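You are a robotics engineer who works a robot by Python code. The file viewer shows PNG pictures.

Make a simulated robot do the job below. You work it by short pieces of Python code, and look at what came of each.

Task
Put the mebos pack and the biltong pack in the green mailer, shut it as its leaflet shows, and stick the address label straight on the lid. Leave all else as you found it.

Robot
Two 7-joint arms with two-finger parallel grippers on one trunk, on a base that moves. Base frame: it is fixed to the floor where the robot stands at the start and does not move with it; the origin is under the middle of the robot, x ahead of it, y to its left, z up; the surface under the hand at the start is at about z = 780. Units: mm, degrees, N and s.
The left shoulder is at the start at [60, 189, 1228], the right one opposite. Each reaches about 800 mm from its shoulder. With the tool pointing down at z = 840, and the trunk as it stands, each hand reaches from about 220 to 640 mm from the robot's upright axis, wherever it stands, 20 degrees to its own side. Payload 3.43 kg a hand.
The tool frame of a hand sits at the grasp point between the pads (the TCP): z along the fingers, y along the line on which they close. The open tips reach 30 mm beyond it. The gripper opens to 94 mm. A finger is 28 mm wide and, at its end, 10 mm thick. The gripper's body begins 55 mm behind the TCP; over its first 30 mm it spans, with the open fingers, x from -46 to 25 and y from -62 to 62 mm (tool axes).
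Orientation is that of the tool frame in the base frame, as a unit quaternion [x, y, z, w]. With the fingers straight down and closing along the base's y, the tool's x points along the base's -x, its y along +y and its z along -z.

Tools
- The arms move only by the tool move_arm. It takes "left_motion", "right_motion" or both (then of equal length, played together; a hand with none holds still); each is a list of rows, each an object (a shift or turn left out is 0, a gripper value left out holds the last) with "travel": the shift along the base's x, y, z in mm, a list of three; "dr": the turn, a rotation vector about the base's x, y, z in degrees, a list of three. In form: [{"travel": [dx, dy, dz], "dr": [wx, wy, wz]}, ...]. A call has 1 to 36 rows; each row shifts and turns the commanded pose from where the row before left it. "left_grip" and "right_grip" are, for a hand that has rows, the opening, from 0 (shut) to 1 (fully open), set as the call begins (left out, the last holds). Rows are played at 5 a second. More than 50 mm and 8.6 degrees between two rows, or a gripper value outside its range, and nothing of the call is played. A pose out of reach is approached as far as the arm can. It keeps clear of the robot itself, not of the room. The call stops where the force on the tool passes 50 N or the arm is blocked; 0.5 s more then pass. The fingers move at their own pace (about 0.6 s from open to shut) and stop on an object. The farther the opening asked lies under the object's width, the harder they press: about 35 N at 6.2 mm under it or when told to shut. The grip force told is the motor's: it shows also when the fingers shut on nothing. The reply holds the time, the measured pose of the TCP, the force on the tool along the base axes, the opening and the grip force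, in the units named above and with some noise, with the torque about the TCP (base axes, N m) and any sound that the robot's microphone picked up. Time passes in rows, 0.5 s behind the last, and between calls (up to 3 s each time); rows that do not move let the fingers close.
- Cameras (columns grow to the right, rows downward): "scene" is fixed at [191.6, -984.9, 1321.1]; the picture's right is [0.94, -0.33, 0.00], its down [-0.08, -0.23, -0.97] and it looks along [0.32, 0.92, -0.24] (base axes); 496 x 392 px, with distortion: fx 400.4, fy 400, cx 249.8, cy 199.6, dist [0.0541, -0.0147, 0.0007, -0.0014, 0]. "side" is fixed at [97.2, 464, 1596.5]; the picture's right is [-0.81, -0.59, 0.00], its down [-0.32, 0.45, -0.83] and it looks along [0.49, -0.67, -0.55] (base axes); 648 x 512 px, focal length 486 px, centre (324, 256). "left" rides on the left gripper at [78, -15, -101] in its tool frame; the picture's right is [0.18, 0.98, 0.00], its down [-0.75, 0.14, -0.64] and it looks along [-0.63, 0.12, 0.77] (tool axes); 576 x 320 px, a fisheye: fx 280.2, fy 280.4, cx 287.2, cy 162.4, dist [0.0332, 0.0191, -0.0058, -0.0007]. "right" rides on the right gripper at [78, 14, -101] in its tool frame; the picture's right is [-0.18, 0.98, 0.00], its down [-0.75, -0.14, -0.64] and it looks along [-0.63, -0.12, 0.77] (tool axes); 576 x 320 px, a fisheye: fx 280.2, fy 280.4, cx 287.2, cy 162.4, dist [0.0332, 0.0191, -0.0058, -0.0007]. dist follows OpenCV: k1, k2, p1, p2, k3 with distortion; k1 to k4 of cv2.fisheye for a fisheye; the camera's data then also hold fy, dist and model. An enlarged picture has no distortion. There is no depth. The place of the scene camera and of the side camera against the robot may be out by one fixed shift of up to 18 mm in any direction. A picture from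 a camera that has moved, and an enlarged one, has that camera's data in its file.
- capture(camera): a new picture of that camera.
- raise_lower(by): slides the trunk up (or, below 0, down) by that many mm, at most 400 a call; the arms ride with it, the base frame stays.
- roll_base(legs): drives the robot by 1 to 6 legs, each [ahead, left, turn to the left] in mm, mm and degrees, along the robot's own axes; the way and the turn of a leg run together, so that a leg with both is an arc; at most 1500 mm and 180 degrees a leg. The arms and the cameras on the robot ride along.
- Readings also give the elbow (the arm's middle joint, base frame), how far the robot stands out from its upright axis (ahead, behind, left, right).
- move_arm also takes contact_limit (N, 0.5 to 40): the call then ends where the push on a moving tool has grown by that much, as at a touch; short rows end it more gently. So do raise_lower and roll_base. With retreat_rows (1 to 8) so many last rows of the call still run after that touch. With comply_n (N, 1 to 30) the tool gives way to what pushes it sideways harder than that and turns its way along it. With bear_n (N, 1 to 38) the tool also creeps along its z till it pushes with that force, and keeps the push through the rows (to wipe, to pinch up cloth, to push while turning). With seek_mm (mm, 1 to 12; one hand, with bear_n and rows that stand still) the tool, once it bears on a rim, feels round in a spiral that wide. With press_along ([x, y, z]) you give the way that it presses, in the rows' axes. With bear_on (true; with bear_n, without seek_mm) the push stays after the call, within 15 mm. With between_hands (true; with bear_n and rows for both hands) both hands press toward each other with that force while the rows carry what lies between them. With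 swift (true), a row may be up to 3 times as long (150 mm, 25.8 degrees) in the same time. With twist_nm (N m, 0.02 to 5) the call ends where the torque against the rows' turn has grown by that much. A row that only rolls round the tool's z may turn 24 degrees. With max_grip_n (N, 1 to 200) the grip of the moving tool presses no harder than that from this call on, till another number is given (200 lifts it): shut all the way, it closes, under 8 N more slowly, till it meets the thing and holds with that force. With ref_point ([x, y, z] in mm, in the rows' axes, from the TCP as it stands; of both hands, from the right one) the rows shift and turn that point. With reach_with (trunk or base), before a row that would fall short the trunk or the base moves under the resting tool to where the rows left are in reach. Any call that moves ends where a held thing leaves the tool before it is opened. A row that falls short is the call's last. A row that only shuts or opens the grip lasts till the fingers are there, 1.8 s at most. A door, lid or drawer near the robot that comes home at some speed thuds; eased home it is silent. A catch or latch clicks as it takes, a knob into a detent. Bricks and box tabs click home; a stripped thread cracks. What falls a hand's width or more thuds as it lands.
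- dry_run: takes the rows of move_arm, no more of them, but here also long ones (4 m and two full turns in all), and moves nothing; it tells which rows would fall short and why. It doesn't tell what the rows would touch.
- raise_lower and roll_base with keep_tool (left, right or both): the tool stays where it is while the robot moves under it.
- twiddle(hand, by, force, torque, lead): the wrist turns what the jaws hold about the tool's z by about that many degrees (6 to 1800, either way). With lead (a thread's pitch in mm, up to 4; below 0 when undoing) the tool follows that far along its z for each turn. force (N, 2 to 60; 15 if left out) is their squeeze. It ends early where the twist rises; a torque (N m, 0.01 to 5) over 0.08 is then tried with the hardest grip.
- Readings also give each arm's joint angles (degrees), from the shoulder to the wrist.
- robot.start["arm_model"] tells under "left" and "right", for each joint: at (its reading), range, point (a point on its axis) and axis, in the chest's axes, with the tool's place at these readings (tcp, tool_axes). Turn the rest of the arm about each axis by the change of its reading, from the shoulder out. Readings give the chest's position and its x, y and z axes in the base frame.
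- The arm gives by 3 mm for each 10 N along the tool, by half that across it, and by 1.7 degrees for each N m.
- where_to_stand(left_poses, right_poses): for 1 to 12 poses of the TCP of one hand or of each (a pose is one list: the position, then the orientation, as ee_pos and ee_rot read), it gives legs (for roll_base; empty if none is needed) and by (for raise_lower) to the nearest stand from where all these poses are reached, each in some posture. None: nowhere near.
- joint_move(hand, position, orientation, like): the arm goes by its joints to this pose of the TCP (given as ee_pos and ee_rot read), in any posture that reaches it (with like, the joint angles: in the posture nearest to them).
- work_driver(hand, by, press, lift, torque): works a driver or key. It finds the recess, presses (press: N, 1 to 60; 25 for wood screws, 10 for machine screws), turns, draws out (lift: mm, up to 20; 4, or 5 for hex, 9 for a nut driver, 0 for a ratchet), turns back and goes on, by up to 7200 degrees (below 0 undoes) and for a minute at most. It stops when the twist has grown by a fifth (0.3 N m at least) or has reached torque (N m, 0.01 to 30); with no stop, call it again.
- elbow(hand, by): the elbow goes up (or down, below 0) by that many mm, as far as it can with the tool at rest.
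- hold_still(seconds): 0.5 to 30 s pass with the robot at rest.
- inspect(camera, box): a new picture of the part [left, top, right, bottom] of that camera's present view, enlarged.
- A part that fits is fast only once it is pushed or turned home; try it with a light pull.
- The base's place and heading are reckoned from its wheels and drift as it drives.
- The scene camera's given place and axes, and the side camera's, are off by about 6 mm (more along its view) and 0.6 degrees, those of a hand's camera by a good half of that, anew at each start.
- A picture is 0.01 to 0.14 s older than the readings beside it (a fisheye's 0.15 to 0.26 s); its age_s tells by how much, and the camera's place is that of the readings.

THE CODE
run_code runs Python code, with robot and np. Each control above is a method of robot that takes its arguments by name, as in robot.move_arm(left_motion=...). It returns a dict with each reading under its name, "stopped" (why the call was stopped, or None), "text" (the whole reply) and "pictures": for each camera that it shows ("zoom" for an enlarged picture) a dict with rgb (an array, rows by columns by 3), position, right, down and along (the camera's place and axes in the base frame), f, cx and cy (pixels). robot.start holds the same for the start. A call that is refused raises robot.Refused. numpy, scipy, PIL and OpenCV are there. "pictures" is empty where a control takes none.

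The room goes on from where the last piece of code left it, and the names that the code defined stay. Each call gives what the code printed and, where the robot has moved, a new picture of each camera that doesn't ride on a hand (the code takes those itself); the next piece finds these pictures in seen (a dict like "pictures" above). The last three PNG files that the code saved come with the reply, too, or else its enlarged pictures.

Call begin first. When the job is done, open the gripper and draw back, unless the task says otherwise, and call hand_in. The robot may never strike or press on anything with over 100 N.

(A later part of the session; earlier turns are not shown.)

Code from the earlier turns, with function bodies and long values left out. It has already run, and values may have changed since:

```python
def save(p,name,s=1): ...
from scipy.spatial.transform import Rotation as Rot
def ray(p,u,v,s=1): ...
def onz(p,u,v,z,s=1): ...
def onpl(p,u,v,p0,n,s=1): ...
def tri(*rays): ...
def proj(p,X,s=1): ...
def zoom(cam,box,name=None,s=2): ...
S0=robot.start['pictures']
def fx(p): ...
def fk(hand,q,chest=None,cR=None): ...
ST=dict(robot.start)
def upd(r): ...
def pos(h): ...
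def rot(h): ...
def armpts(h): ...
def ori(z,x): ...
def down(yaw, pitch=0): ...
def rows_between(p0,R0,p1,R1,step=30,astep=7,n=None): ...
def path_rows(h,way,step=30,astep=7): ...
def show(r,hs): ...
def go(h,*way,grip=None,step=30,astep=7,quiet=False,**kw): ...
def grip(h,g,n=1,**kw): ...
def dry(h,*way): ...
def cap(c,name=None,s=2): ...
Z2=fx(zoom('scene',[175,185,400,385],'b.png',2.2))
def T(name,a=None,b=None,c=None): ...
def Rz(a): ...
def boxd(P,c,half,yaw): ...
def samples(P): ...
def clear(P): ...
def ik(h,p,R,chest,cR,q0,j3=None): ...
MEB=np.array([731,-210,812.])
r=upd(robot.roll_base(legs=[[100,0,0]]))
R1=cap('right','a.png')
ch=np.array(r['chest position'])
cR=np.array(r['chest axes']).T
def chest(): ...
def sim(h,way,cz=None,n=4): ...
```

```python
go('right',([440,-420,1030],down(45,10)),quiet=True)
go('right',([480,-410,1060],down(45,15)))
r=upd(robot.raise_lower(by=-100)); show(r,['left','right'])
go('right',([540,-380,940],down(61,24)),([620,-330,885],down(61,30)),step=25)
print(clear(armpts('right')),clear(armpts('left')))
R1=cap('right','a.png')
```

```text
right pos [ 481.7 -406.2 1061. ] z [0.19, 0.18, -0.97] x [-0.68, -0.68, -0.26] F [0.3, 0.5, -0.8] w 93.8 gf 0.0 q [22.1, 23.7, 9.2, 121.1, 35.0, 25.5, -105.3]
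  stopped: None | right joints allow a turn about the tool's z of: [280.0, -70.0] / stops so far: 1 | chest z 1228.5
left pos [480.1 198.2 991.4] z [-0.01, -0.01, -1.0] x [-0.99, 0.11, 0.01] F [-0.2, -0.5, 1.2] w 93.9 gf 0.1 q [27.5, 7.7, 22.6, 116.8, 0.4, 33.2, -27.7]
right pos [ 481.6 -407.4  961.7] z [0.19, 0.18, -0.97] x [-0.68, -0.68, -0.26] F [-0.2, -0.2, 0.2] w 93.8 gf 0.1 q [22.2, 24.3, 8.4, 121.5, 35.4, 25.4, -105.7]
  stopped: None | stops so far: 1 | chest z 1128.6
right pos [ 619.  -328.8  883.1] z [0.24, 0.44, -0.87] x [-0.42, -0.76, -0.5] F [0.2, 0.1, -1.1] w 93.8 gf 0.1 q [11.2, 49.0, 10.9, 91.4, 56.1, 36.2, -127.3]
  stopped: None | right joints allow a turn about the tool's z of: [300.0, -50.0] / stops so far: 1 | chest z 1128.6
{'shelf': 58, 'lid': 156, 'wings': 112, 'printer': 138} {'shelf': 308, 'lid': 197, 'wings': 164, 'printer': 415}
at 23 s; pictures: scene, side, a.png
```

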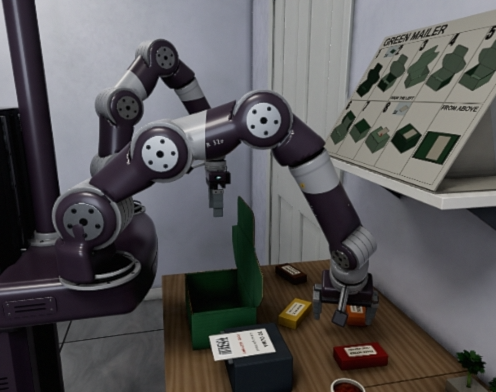

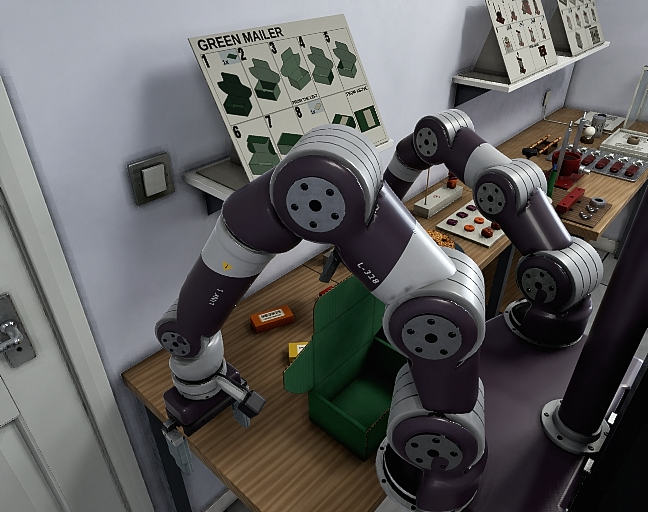

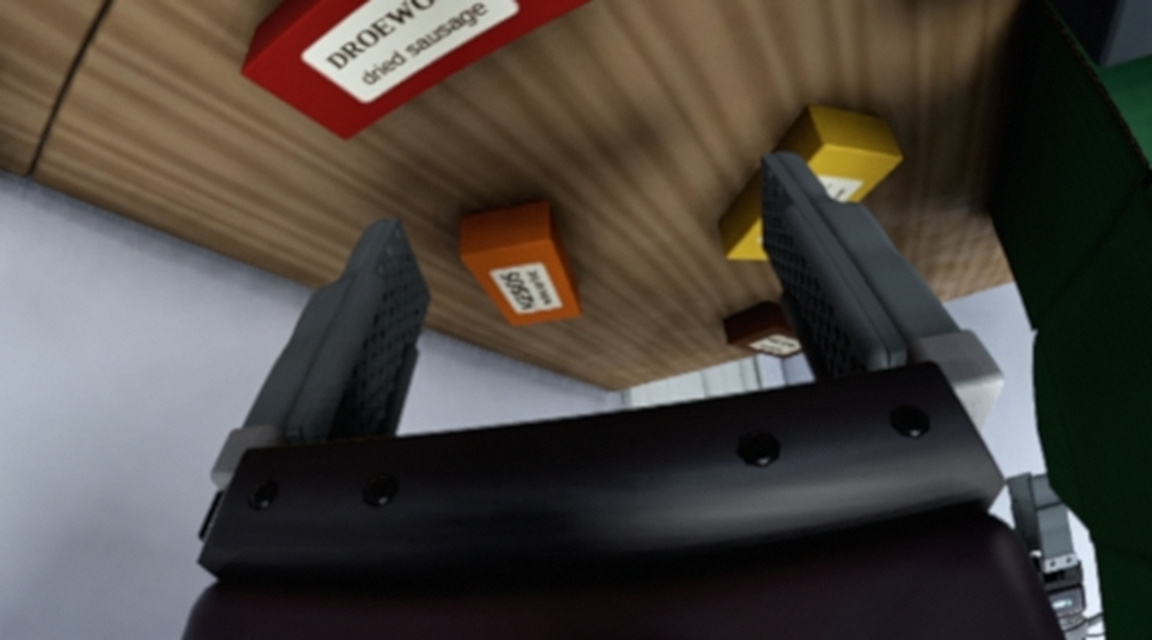

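```python
P=[onz(R1,*c,804,2) for c in [(460,254),(553,235),(581,317),(511,326)]]; print(P,np.mean(P,0))
print([onz(R1,*c,780,2) for c in [(462,214),(549,200)]])
go('right',([688,-258,856],down(61,30)),step=20)
print(clear(armpts('right')))
R2=cap('right','a.png')
```

```text
[array([ 726.6, -269.2,  804. ]), array([ 685.5, -249.5,  804. ]), array([ 739.7, -158.2,  804. ]), array([ 777.9, -181.7,  804. ])] [ 732.4 -214.6  804. ]
[array([ 727.9, -266.7,  780. ]), array([ 690.4, -243.9,  780. ])]
right pos [ 689.1 -257.8  856.4] z [0.24, 0.44, -0.86] x [-0.42, -0.76, -0.5] F [0.4, -0.3, 0.7] w 93.8 gf 0.0 q [0.8, 62.0, 5.6, 75.6, 51.9, 36.7, -111.0]
  stopped: None | right joints allow a turn about the tool's z of: [280.0, -60.0] / stops so far: 1 | chest z 1128.6
{'shelf': 28, 'lid': 112, 'wings': 127, 'printer': 166}
at 25 s; pictures: scene, side, a.png
```

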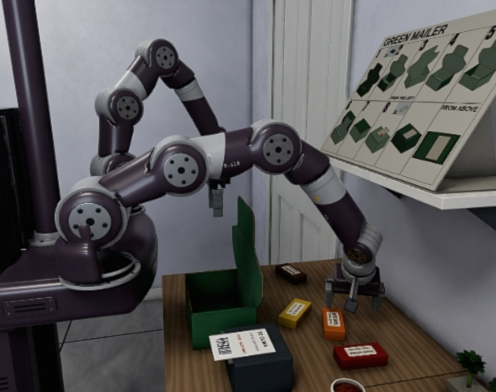

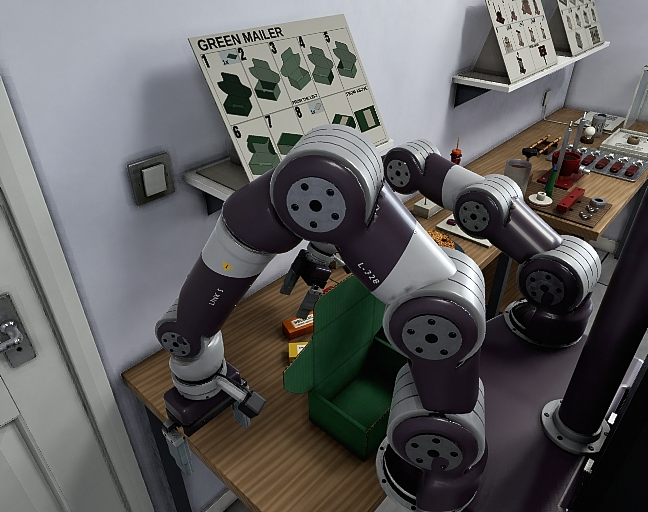

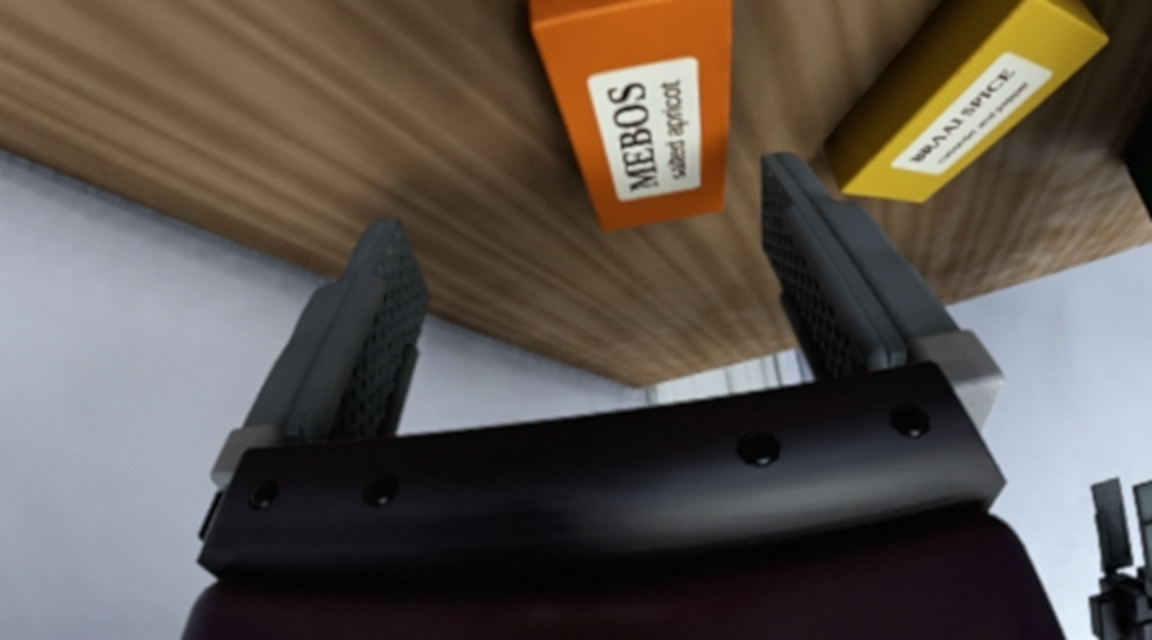

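```python
P=[onz(R2,*c,804,2) for c in [(531,24),(735,-12),(723,209),(605,232)]]; print(P,np.mean(P,0))
Z2b=fx(zoom('scene',[175,185,400,385],'b.png',2.2))
upd(robot.hold_still(seconds=1))
R3=cap('right','a.png')
```

```text
[array([ 671. , -289.5,  804. ]), array([ 630.7, -268.9,  804. ]), array([ 674.6, -182.6,  804. ]), array([ 714.8, -200.3,  804. ])] [ 672.8 -235.3  804. ]
at 26 s; pictures: scene, side, b.png, a.png
```

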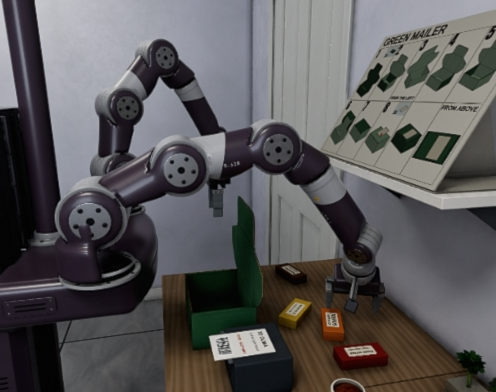

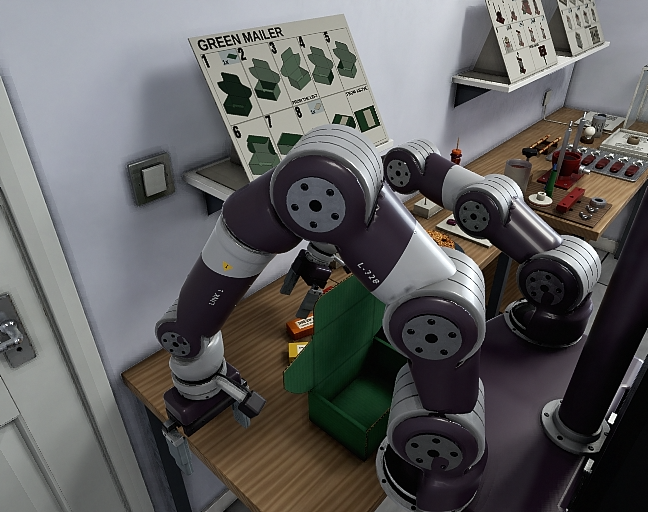

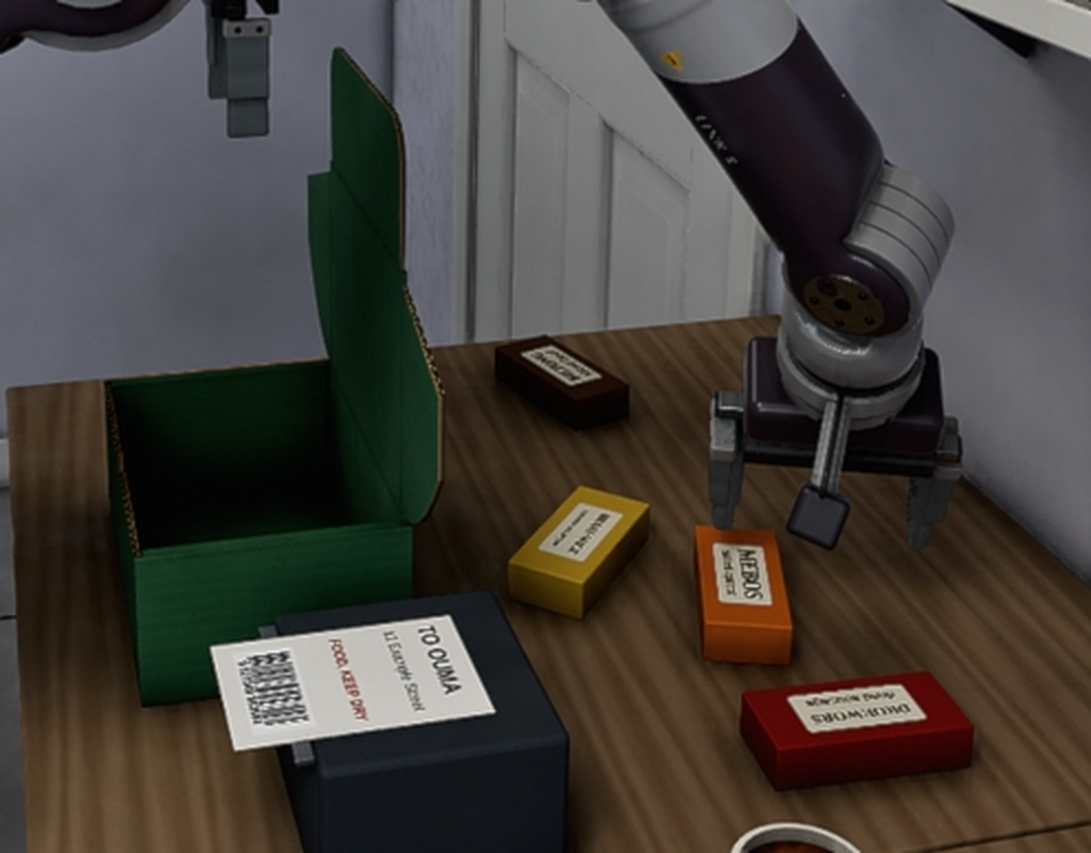

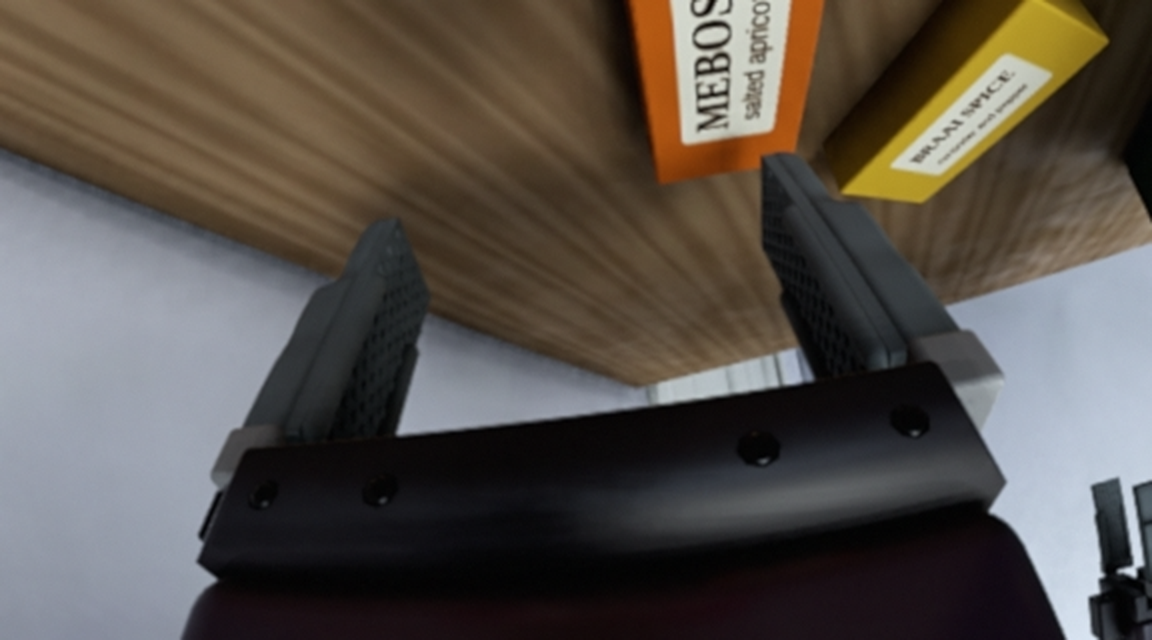

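```python
print([onz(Z2b,*c,804,2.2) for c in [(696,527),(775,531),(792,625),(704,624)]])
print([onz(Z2,*c,804,2.2) for c in [(796,477),(871,480),(887,569),(803,565)]])
print([onz(R3,*c,804,2) for c in [(658,183),(797,160)]])
go('right',([630,-310,885],down(62,15)),step=20)
upd(robot.hold_still(seconds=1))
print(clear(armpts('right')))
R4=cap('right','a.png')
for tl in (0,8,15):
    print(tl); sim('right',[([655,-245,860],down(63,tl)),([655,-245,812],down(63,tl))],n=1)
```

```text
[array([ 656.7, -186.8,  804. ]), array([ 697.7, -206. ,  804. ]), array([ 653.4, -294.6,  804. ]), array([ 610.2, -278.5,  804. ])]
[array([ 745.6, -152.3,  804. ]), array([ 787.2, -171. ,  804. ]), array([ 734.1, -263.2,  804. ]), array([ 692.2, -244.1,  804. ])]
[array([ 683.8, -214.2,  804. ]), array([ 642. , -194.1,  804. ])]
right pos [ 628.  -311.1  885.4] z [0.12, 0.23, -0.97] x [-0.45, -0.85, -0.26] F [-0.1, 0.6, -0.6] w 93.8 gf 0.1 q [2.6, 50.7, 5.7, 89.1, 27.2, 32.2, -93.8]
  stopped: None | right joints allow a turn about the tool's z of: [260.0, -80.0] / stops so far: 1 | chest z 1128.6
{'shelf': 27, 'lid': 128, 'wings': 117, 'printer': 164}
0
[ 655. -245.  860.] [-11.1  53.8  20.   61.8   0.1  44.4 -58.3] 0 {'shelf': 17, 'lid': 83, 'wings': 136, 'printer': 178}
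[ 655. -245.  812.] [-11.1  60.6  20.   58.4   0.1  41.  -58.3] 0 {'shelf': 42, 'lid': 52, 'wings': 109, 'printer': 151}
8
[ 655. -245.  860.] [ -8.3  51.7  20.   67.3  11.6  37.7 -70.1] 0 {'shelf': 22, 'lid': 86, 'wings': 132, 'printer': 169}
[ 655. -245.  812.] [ -8.3  58.6  20.   64.   12.6  34.1 -71.4] 0 {'shelf': 45, 'lid': 64, 'wings': 106, 'printer': 141}
15
[ 655. -245.  860.] [ -5.7  50.7  20.   71.2  24.7  33.8 -83.8] 0 {'shelf': 28, 'lid': 89, 'wings': 126, 'printer': 160}
[ 655. -245.  812.] [ -5.7  57.8  20.   67.8  27.3  30.5 -86.8] 0 {'shelf': 50, 'lid': 71, 'wings': 101, 'printer': 132}
at 29 s; pictures: scene, side, a.png
```

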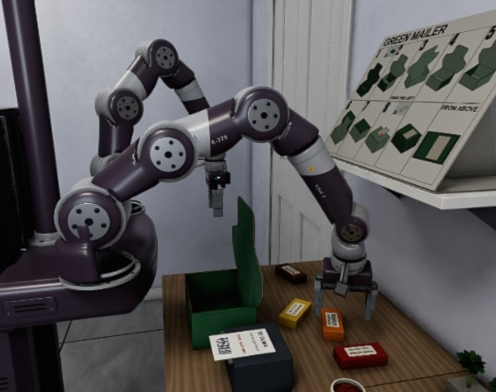

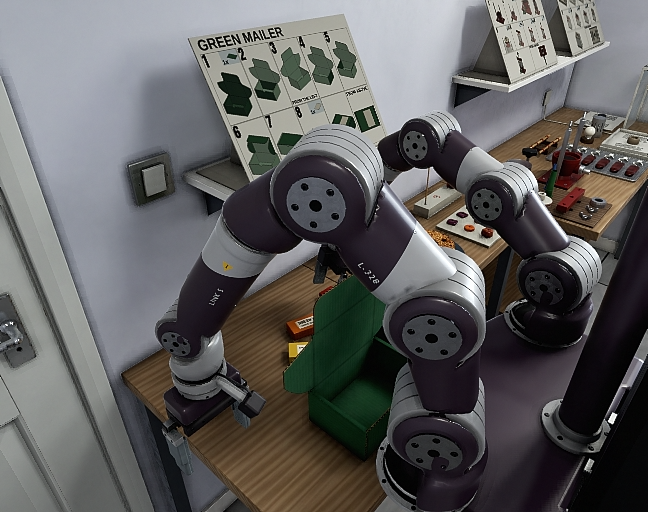

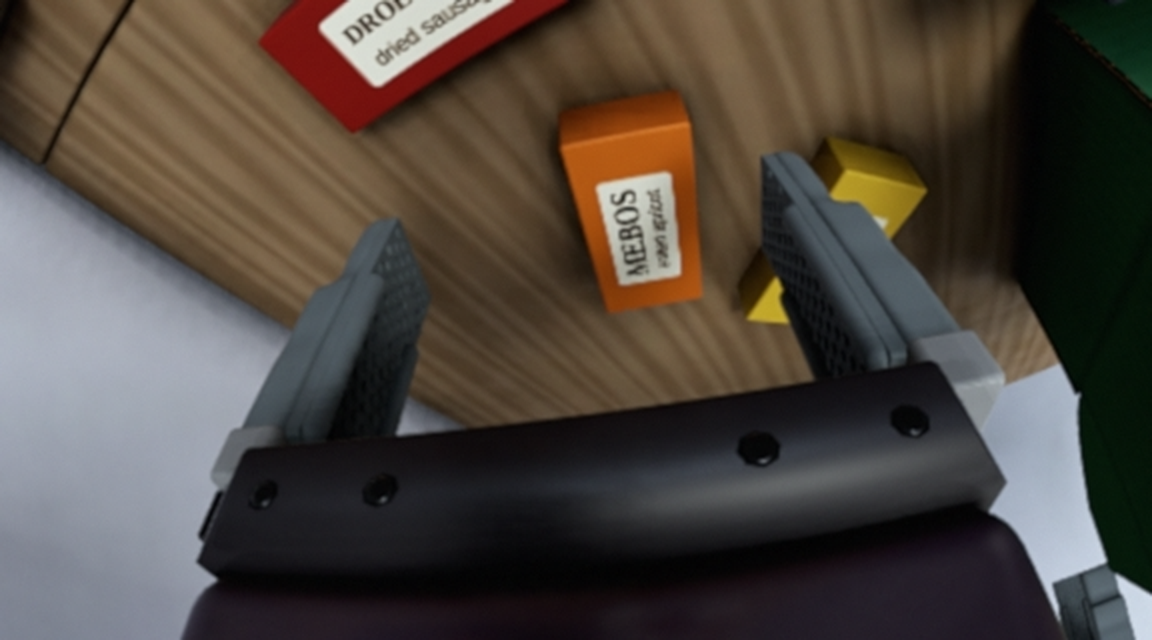

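```python
P=np.array([onz(R4,*c,804,2) for c in [(560,147),(690,121),(702,297),(610,313)]]); print(P,P.mean(0))
ax=(P[2]+P[3]-P[0]-P[1])/2; yaw=np.degrees(np.arctan2(ax[1],ax[0])); print(yaw)
print('yellow',[onz(R4,*c,804,2) for c in [(746,318),(843,170),(928,188)]])
c=P.mean(0); 
go('right',([c[0]-3,c[1]-6,848],down(yaw,5)),step=20,grip=0.72)
print(clear(armpts('right')))
R5=cap('right','a.png')
```

```text
[[ 639.9 -301.1  804. ]
 [ 598.8 -281.9  804. ]
 [ 642.9 -192.3  804. ]
 [ 683.  -211.2  804. ]] [ 641.1 -246.6  804. ]
64.07840621525197
yellow [array([ 633.3, -161.3,  804. ]), array([ 559.9, -226.1,  804. ]), array([ 528.7, -192.6,  804. ])]
right pos [ 638.3 -254.1  848.9] z [0.04, 0.08, -1.0] x [-0.44, -0.9, -0.09] F [-0.2, -0.1, 0.3] w 68.3 gf 0.1 q [-8.6, 58.4, 3.8, 82.5, 7.6, 33.0, -68.2]
  stopped: None | right joints allow a turn about the tool's z of: [240.0, -100.0] / stops so far: 1 | chest z 1129.3
{'shelf': 30, 'lid': 82, 'wings': 123, 'printer': 152}
at 30 s; pictures: scene, side, a.png
```

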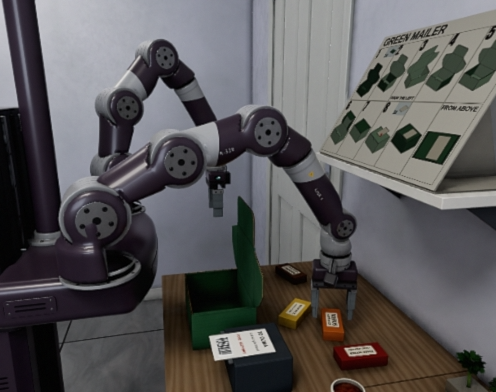

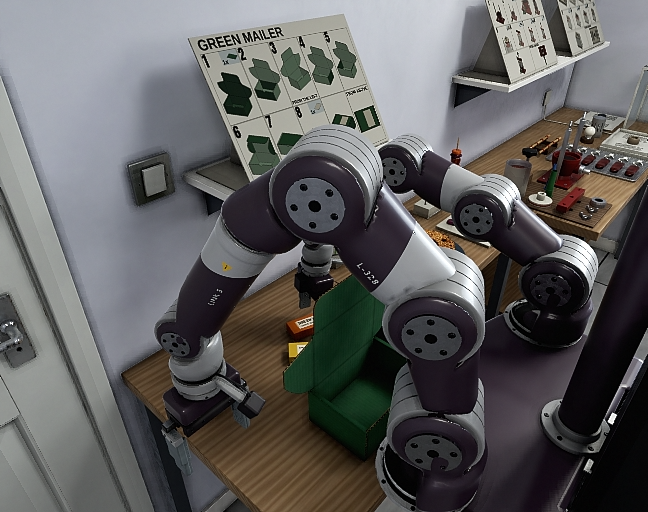

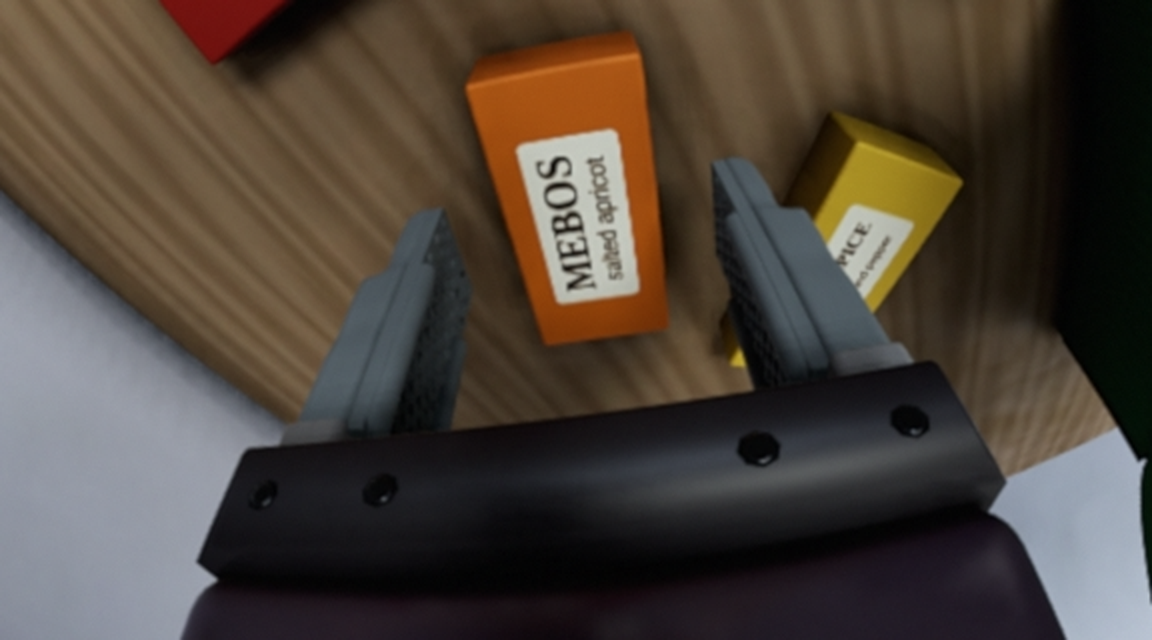

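```python
P=np.array([onz(R5,*c,804,2) for c in [(467,87),(639,51),(668,328),(546,346)]]); print(P,P.mean(0))
c=P.mean(0)
go('right',([c[0],c[1],815],down(yaw,3)),step=10,contact_limit=8)
grip('right',0,n=3,max_grip_n=15)
go('right',([c[0]-8,c[1]-12,850],down(yaw,5)),step=12)
R5=cap('right','a.png')
```

```text
[[ 639.4 -298.1  804. ]
 [ 599.  -279.6  804. ]
 [ 642.8 -191.6  804. ]
 [ 682.8 -210.3  804. ]] [ 641.  -244.9  804. ]
right pos [ 644.2 -244.6  816. ] z [0.03, 0.04, -1.0] x [-0.44, -0.9, -0.05] F [0.4, 0.0, 0.2] w 68.3 gf 0.0 q [-10.2, 64.1, 3.9, 77.6, 4.9, 32.7, -64.4]
  stopped: None | right joints allow a turn about the tool's z of: [230.0, -100.0] / stops so far: 1 | chest z 1129.3
right pos [ 641.5 -243.6  814.8] z [0.02, 0.04, -1.0] x [-0.44, -0.9, -0.05] F [0.2, 0.2, -0.2] w 45.4 gf 13.9 q [-10.3, 64.2, 3.8, 77.4, 4.6, 33.2, -64.0]
  stopped: None | right joints allow a turn about the tool's z of: [230.0, -100.0] / stops so far: 1 | chest z 1129.3
right pos [ 632.5 -255.8  851.9] z [0.04, 0.08, -1.0] x [-0.44, -0.9, -0.09] F [-0.1, -0.2, -0.9] w 45.4 gf 13.7 q [-8.1, 56.9, 5.0, 83.8, 8.7, 31.9, -69.7]
  stopped: None | right joints allow a turn about the tool's z of: [240.0, -100.0] / stops so far: 1 | chest z 1129.3
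at 35 s; pictures: scene, side, a.png
```

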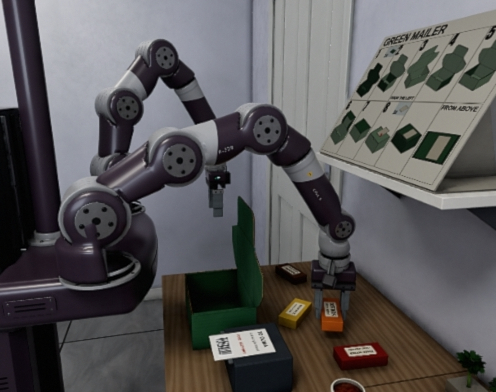

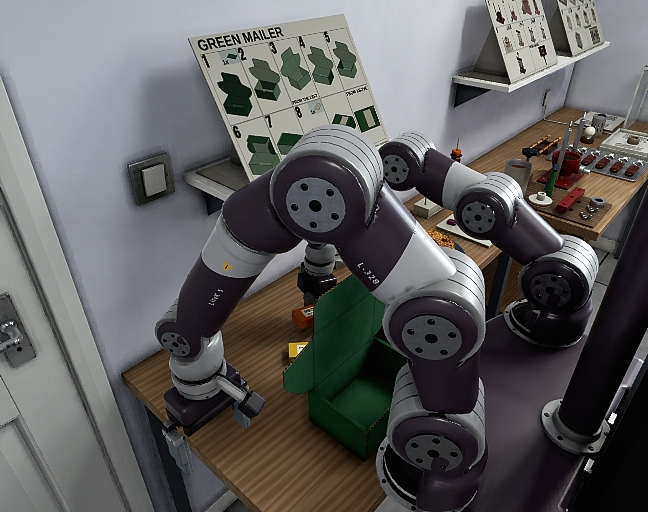

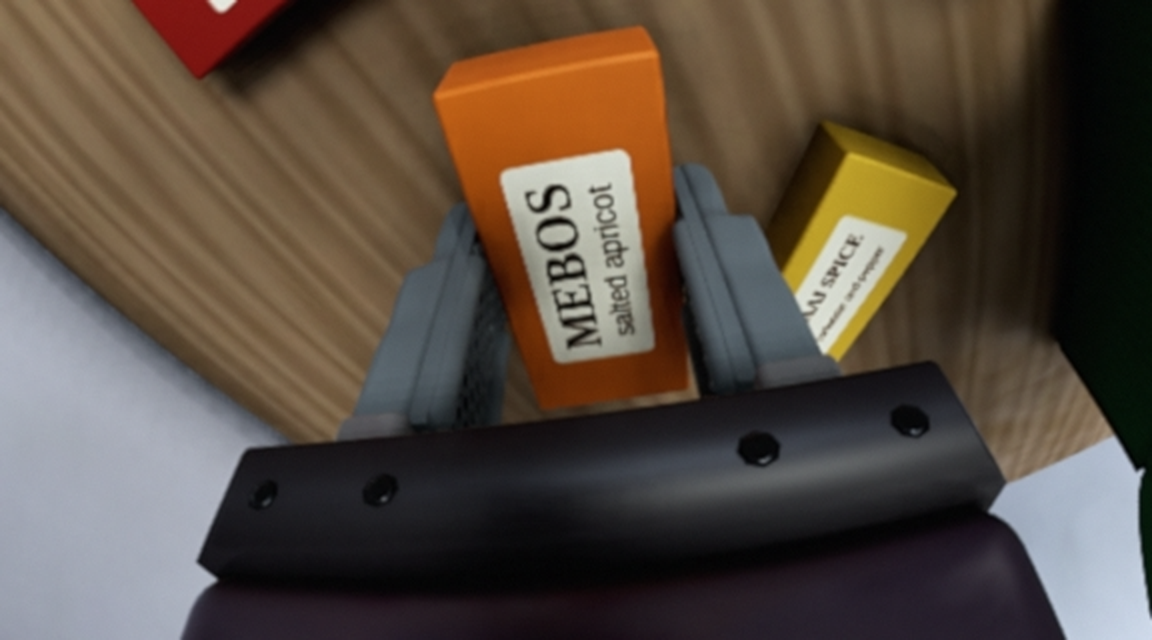

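```python
go('right',([590,-340,885],down(60,5)),([520,-400,945],down(30,3)),([450,-410,960],down(-6,3)),step=25)
sim('left',[([560,170,950],down(-60,0)),([660,70,880],down(-79.5,0)),([667,38,815],down(-79.5,0))],n=1)
go('left',([560,170,950],down(-60,0)),([660,75,880],down(-79.5,0)),grip=0.8)
print(clear(armpts('left')))
L2=cap('left','a.png')
```

```text
right pos [ 452.2 -411.2  957.8] z [0.05, -0.01, -1.0] x [-0.99, 0.1, -0.05] F [0.0, -1.0, -1.5] w 45.4 gf 14.1 q [16.7, 19.7, 12.3, 123.0, 2.2, 22.0, -19.2]
  stopped: None | right joints allow a turn about the tool's z of: [190.0, -150.0] / stops so far: 1 | chest z 1128.9
[560. 170. 950.] [ 18.8  24.1  20.  103.2  -0.1  32.7 -72.4] 0 {'shelf': 246, 'lid': 177, 'wings': 130, 'printer': 416}
[660.  70. 880.] [  4.1  45.4  20.   76.1  -0.1  38.5 -77.1] 0 {'shelf': 132, 'lid': 133, 'wings': 128, 'printer': 379}
[667.  38. 815.] [  0.2  56.   20.   69.3  -0.1  34.7 -73.3] 0 {'shelf': 116, 'lid': 96, 'wings': 109, 'printer': 335}
left pos [659.2  72.1 880.4] z [-0.0, -0.0, -1.0] x [-0.18, 0.98, 0.0] F [-0.1, 0.1, -0.4] w 75.0 gf 0.0 q [4.4, 45.5, 18.1, 78.8, 0.0, 37.7, -77.7]
  stopped: None | left joints allow a turn about the tool's z of: [90.0, -250.0] / stops so far: 1 | chest z 1128.9
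{'shelf': 135, 'lid': 134, 'wings': 125, 'printer': 381}
at 42 s; pictures: scene, side, a.png
```

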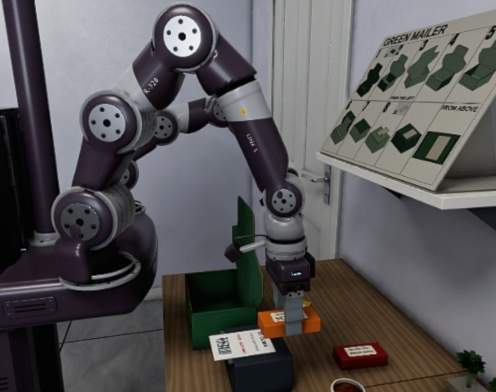

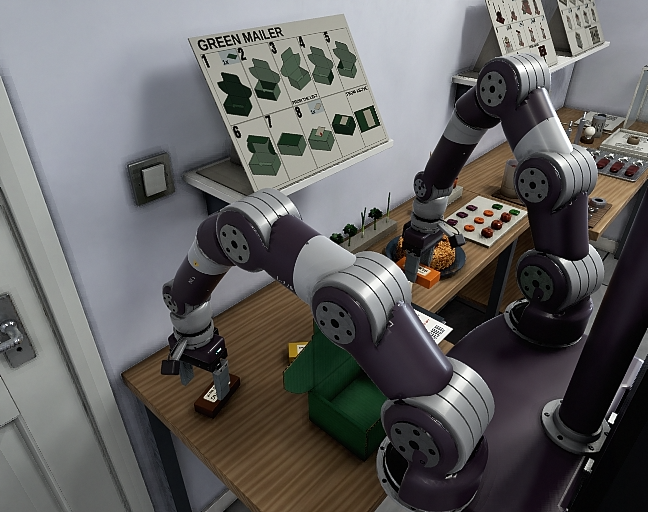

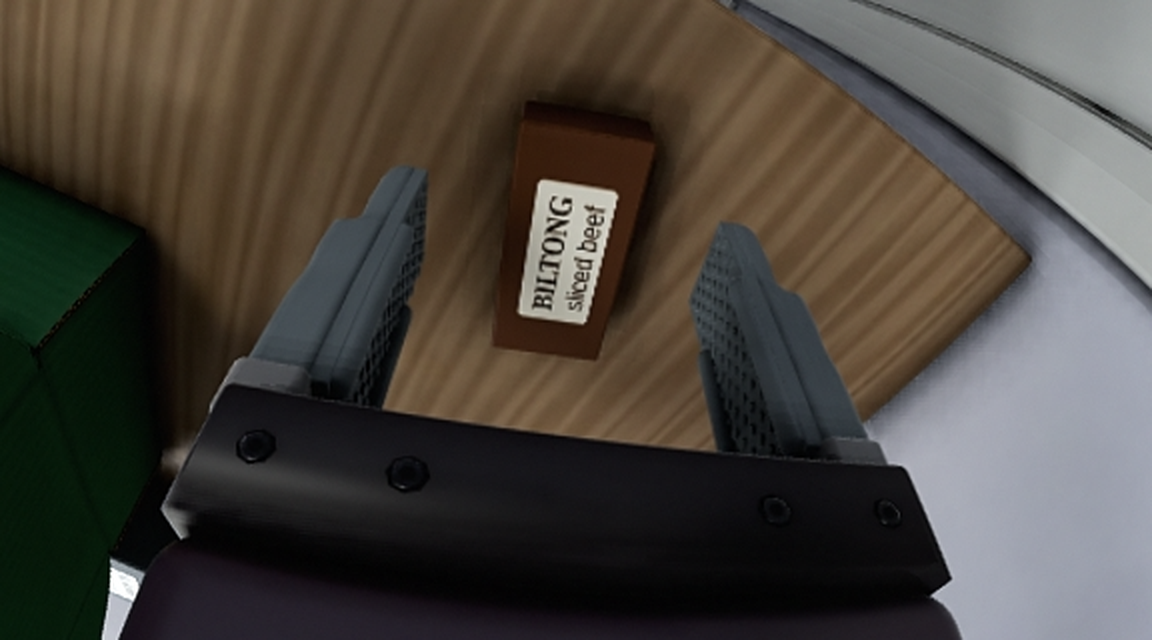

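```python
P=np.array([onz(L2,*c,804,2) for c in [(522,117),(656,141),(599,360),(492,346)]]); print(P,P.mean(0))
ax=(P[2]+P[3]-P[0]-P[1])/2; yawb=np.degrees(np.arctan2(ax[1],ax[0])); print(yawb); cb=P.mean(0)
go('left',([cb[0],cb[1],845],down(yawb,0)),step=15)
upd(robot.hold_still(seconds=1))
L3=cap('left','a.png')
```

```text
[[636.8  85.  804. ]
 [680.7  93.  804. ]
 [700.5  -5.2 804. ]
 [655.  -13.9 804. ]] [668.2  39.7 804. ]
-79.07392903198722
left pos [669.8  41.4 845.1] z [0.0, -0.0, -1.0] x [-0.19, 0.98, -0.0] F [-0.2, 0.1, 0.0] w 75.0 gf 0.0 q [0.8, 52.0, 17.8, 73.5, 0.2, 36.3, -73.7]
  stopped: None | left joints allow a turn about the tool's z of: [100.0, -240.0] / stops so far: 1 | chest z 1127.8
at 45 s; pictures: scene, side, a.png
```

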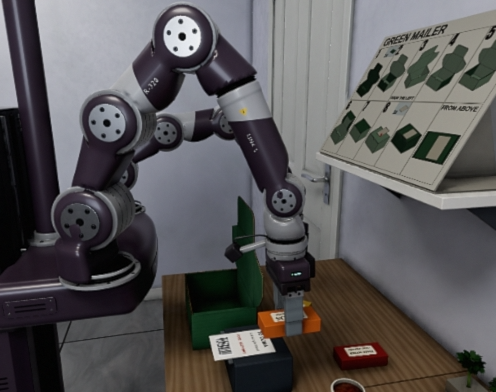

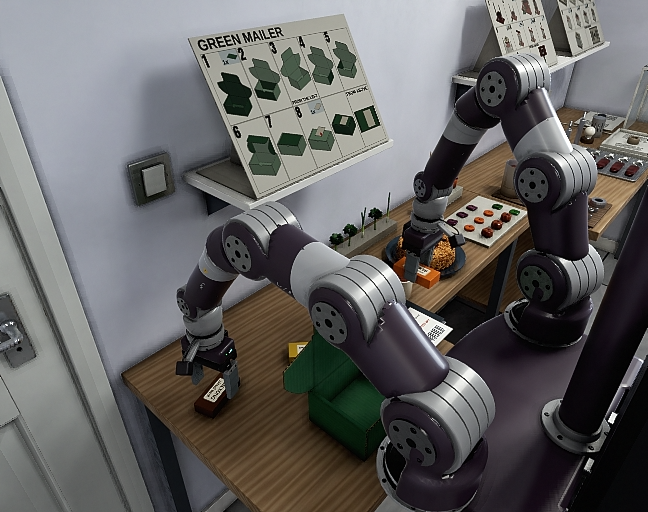

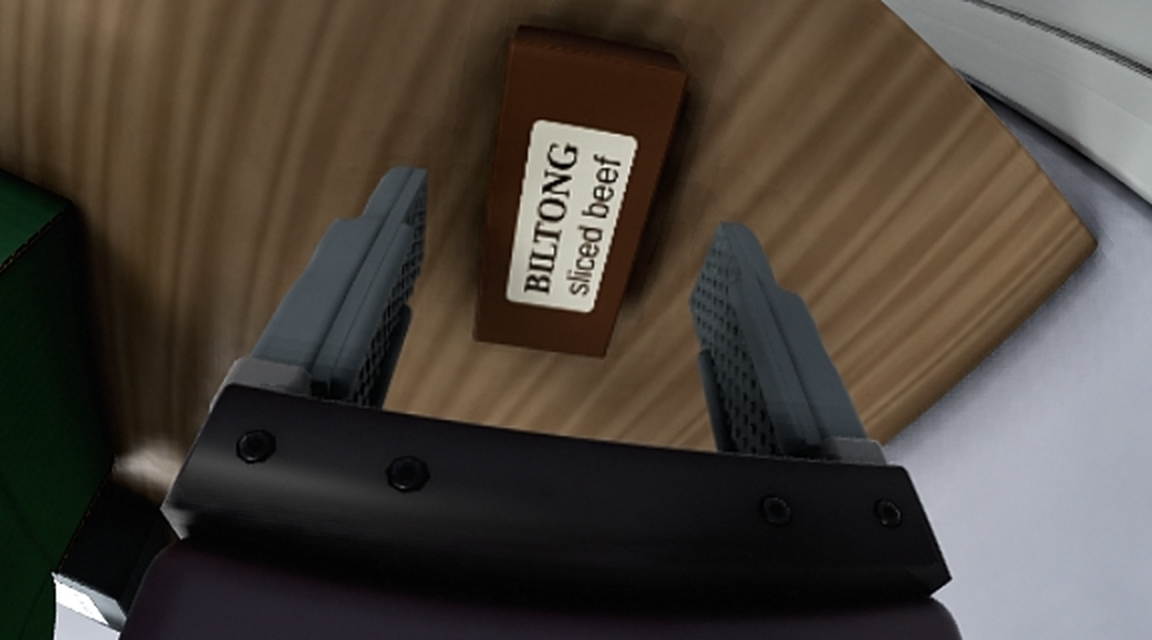

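```python
go('left',([cb[0],cb[1],815],down(yawb,0)),step=10,contact_limit=8)
grip('left',0,n=3,max_grip_n=15)
go('left',([cb[0],cb[1],850],down(yawb,0)),([620,130,920],down(-60)),([520,190,950],down(-6)),step=25)
r=upd(robot.raise_lower(by=60))
r=upd(robot.roll_base(legs=[[-130,0,0]])); show(r,['left','right']); print(r['robot x, y, heading'],r['chest position'])
```

```text
left pos [667.2  40.5 816.2] z [0.0, -0.0, -1.0] x [-0.19, 0.98, -0.0] F [0.1, 1.1, -0.3] w 75.0 gf 0.1 q [0.7, 55.8, 18.7, 71.5, 0.2, 33.7, -73.6]
  stopped: None | left joints allow a turn about the tool's z of: [100.0, -240.0] / stops so far: 1 | chest z 1127.8
left pos [667.7  40.2 816.7] z [-0.0, -0.0, -1.0] x [-0.19, 0.98, 0.0] F [0.9, 0.8, 0.1] w 44.9 gf 12.8 q [0.6, 56.1, 18.4, 71.1, 0.1, 34.5, -73.4]
  stopped: None | left joints allow a turn about the tool's z of: [100.0, -240.0] / stops so far: 1 | chest z 1127.8
left pos [521.  193.2 949.2] z [-0.01, 0.01, -1.0] x [-0.99, 0.1, 0.01] F [0.3, -0.1, -0.3] w 44.9 gf 12.4 q [23.8, 16.8, 25.9, 107.7, -0.8, 29.8, -22.7]
  stopped: None | left joints allow a turn about the tool's z of: [150.0, -190.0] / stops so far: 1 | chest z 1128.2
left pos [ 385.3  207.1 1011.8] z [0.01, 0.0, -1.0] x [-0.99, 0.11, -0.01] F [0.2, -0.4, -0.2] w 44.9 gf 12.3 q [23.9, 18.0, 23.7, 109.1, -0.5, 29.1, -23.2]
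right pos [ 315.8 -396.3 1019.4] z [0.06, -0.01, -1.0] x [-0.99, 0.11, -0.06] F [-0.6, -0.8, -1.2] w 45.4 gf 13.3 q [16.7, 22.7, 6.8, 126.0, 2.4, 21.4, -19.4]
  stopped: None | stops so far: 1 | chest z 1187.1
[-20.4, -75.7, -6.4] [-23.0, -77.5, 1187.1]
at 55 s; pictures: scene, side
```

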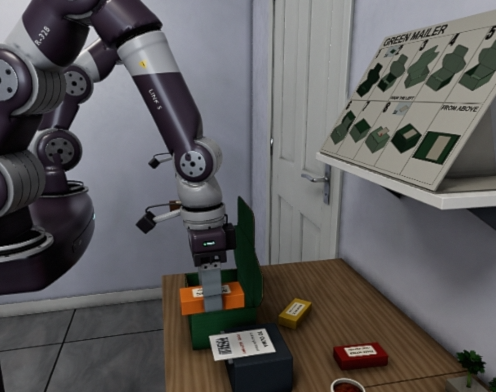

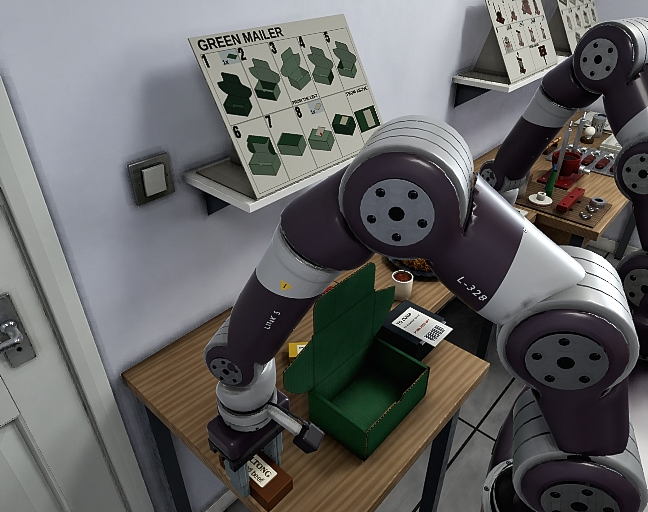

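```python
go('right',([300,-150,980],down(-6,-12)))
R6=cap('right','a.png')
```

```text
right pos [ 304.5 -149.7  977.1] z [-0.22, 0.03, -0.98] x [-0.97, 0.1, 0.22] F [0.2, -0.9, -1.4] w 45.4 gf 14.0 q [-26.1, 32.5, 8.9, 117.5, 10.3, 32.7, 16.5]
  stopped: None | right joints allow a turn about the tool's z of: [150.0, -190.0] / stops so far: 1 | chest z 1188.3
at 57 s; pictures: scene, side, a.png
```

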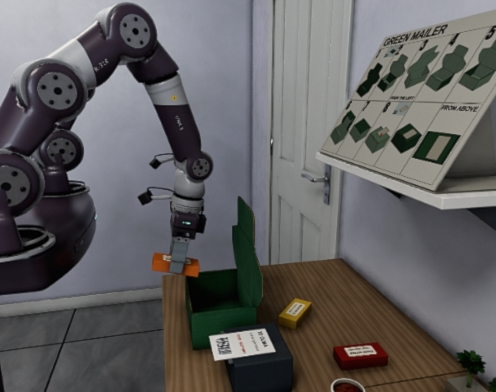

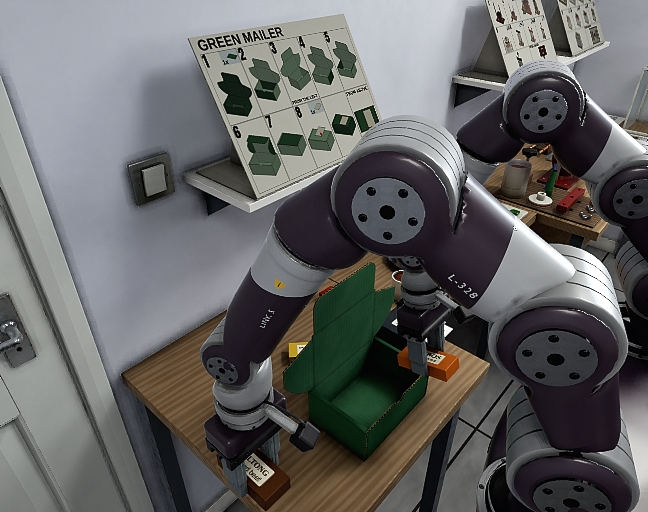

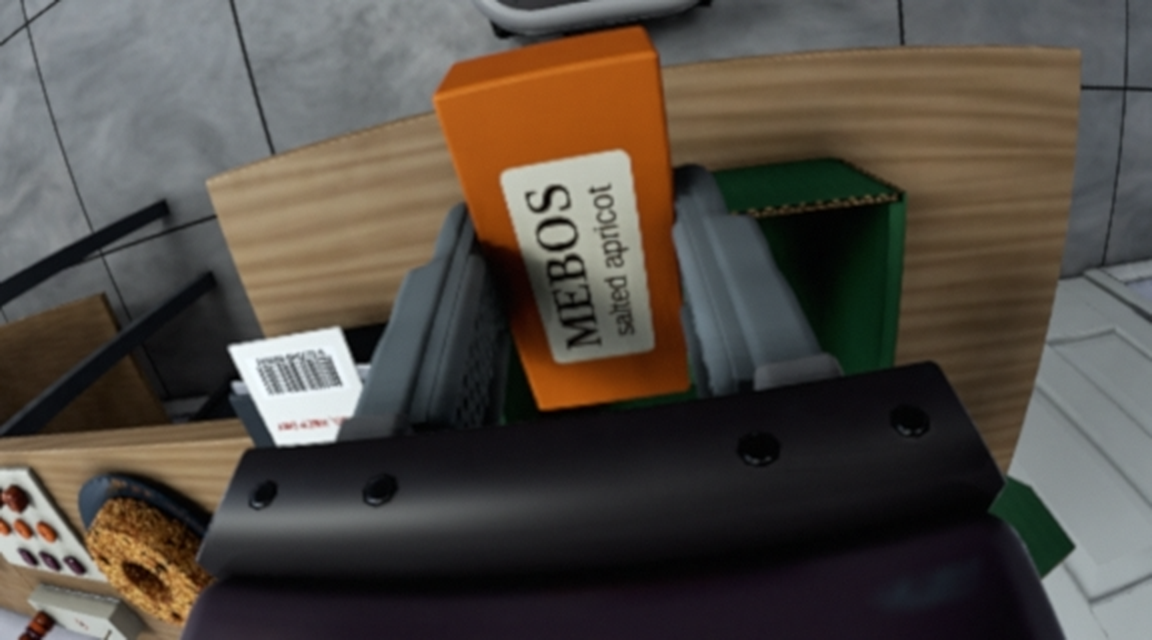

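```python
print('FL top',onz(R6,906,191,866,2),'FL bot',onz(R6,833,157,780,2),'table',onz(R6,207,181,780,2),onz(R6,1080,48,780,2))
print('label',onz(R6,229,346,853,2),onz(R6,339,327,853,2))
go('right',([375,-150,960],down(-6,0)))
R7=cap('right','a.png')
```

```text
FL top [338.2 -11.2 866. ] FL bot [340.1 -12.2 780. ] table [ 239.5 -390.6  780. ] [299.2 182.5 780. ]
label [ 330.4 -369.7  853. ] [ 338.6 -292.9  853. ]
right pos [ 375.9 -148.1  962.3] z [0.0, -0.0, -1.0] x [-0.99, 0.1, -0.0] F [0.0, 0.4, -0.1] w 45.4 gf 13.7 q [-25.8, 36.6, 8.9, 110.9, -0.7, 23.4, 26.0]
  stopped: None | right joints allow a turn about the tool's z of: [140.0, -200.0] / stops so far: 1 | chest z 1188.3
at 58 s; pictures: scene, side, a.png
```

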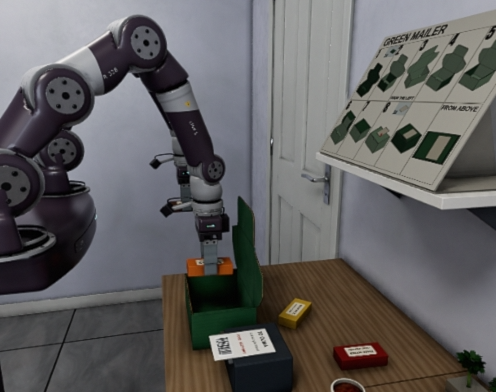

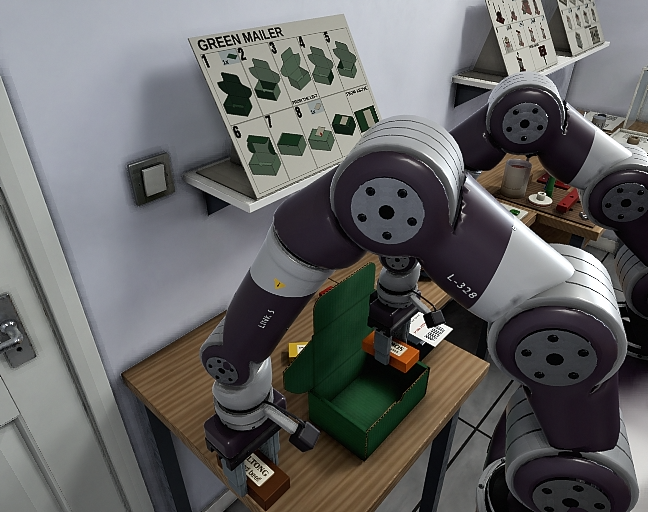

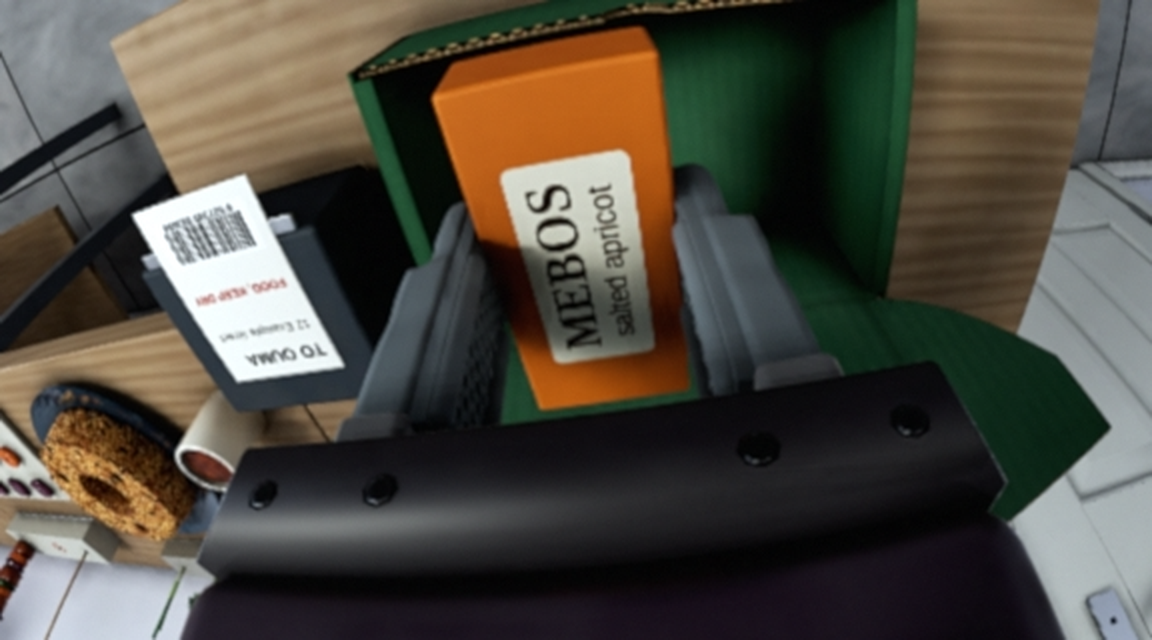

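```python
FR=onz(R7,349,74,866,2); BL=onz(R7,888,298,866,2); FL=onz(R6,906,191,866,2)
print(FR,BL,FL,np.linalg.norm(FL-FR),np.linalg.norm(BL-FL))
print(np.degrees(np.arctan2(-(FL-FR)[0],(FL-FR)[1])),np.degrees(np.arctan2((BL-FL)[1],(BL-FL)[0])))
print('label',[onz(R7,*c,853,2) for c in [(133,214),(246,175),(344,368),(237,382)]])
print(tri(ray(R6,229,346,2),ray(R7,133,214,2)),tri(ray(R6,339,327,2),ray(R7,246,175,2)))
print('wing tip',tri(ray(R6,1074,546,2),ray(R7,1110,427,2)))
```

```text
[ 321.4 -217.5  866. ] [484.4 -23.3 866. ] [338.2 -11.2 866. ] 206.96010068338015 146.71993036675534
-4.633801544023956 -4.737443821730638
label [array([ 335.3, -369.2,  853. ]), array([ 343.8, -291.4,  853. ]), array([ 462.2, -307.7,  853. ]), array([ 453.8, -386.7,  853. ])]
(array([ 338. , -391.6,  832.5]), [1.2, 1.2]) (array([ 349.3, -313. ,  824.7]), [0.8, 0.8])
wing tip (array([480.5,  33. , 969.5]), [0.1, 0.1])
at 58 s; pictures: none, as the robot has not moved
```

```python
BY=-5.3
O=(FL+FR)/2; O[2]=0
def B(u,v,z): return O+Rz(BY)@np.array([u,v,0])+np.array([0,0,z])
go('right',(B(77,-32,915),down(BY,3)),(B(77,-32,832),down(BY,3)),step=15,contact_limit=6)
go('right',(B(77,-32,812),down(BY,3)),step=3,contact_limit=3)
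R8=cap('right','a.png')
```

```text
right pos [ 401.8 -155.3  831.7] z [0.05, -0.0, -1.0] x [-0.99, 0.09, -0.05] F [0.1, -0.4, -0.2] w 45.4 gf 13.9 q [-24.0, 56.8, 14.1, 96.4, -5.2, 10.1, 27.8]
  stopped: None | right joints allow a turn about the tool's z of: [140.0, -200.0] / stops so far: 1 | chest z 1188.2
right pos [ 403.1 -152.6  819.2] z [0.05, -0.01, -1.0] x [-0.99, 0.09, -0.05] F [0.1, 0.4, -0.2] w 45.4 gf 13.4 q [-24.2, 58.9, 14.6, 94.5, -7.6, 9.2, 30.5]
  stopped: stopped in row 7 (right hand): the force on the tool changed by as much as was asked; the commanded pose now lies on the row's line, as far along as the tool got | right joints allow a turn about the tool's z of: [140.0, -200.0] / stops so far: 1 / stopped in row 7 (right hand): the force on the tool changed by as much as was asked; the commanded pose now lies on the row's line, as far along as the tool got | chest z 1188.2
at 66 s; pictures: scene, side, a.png
```

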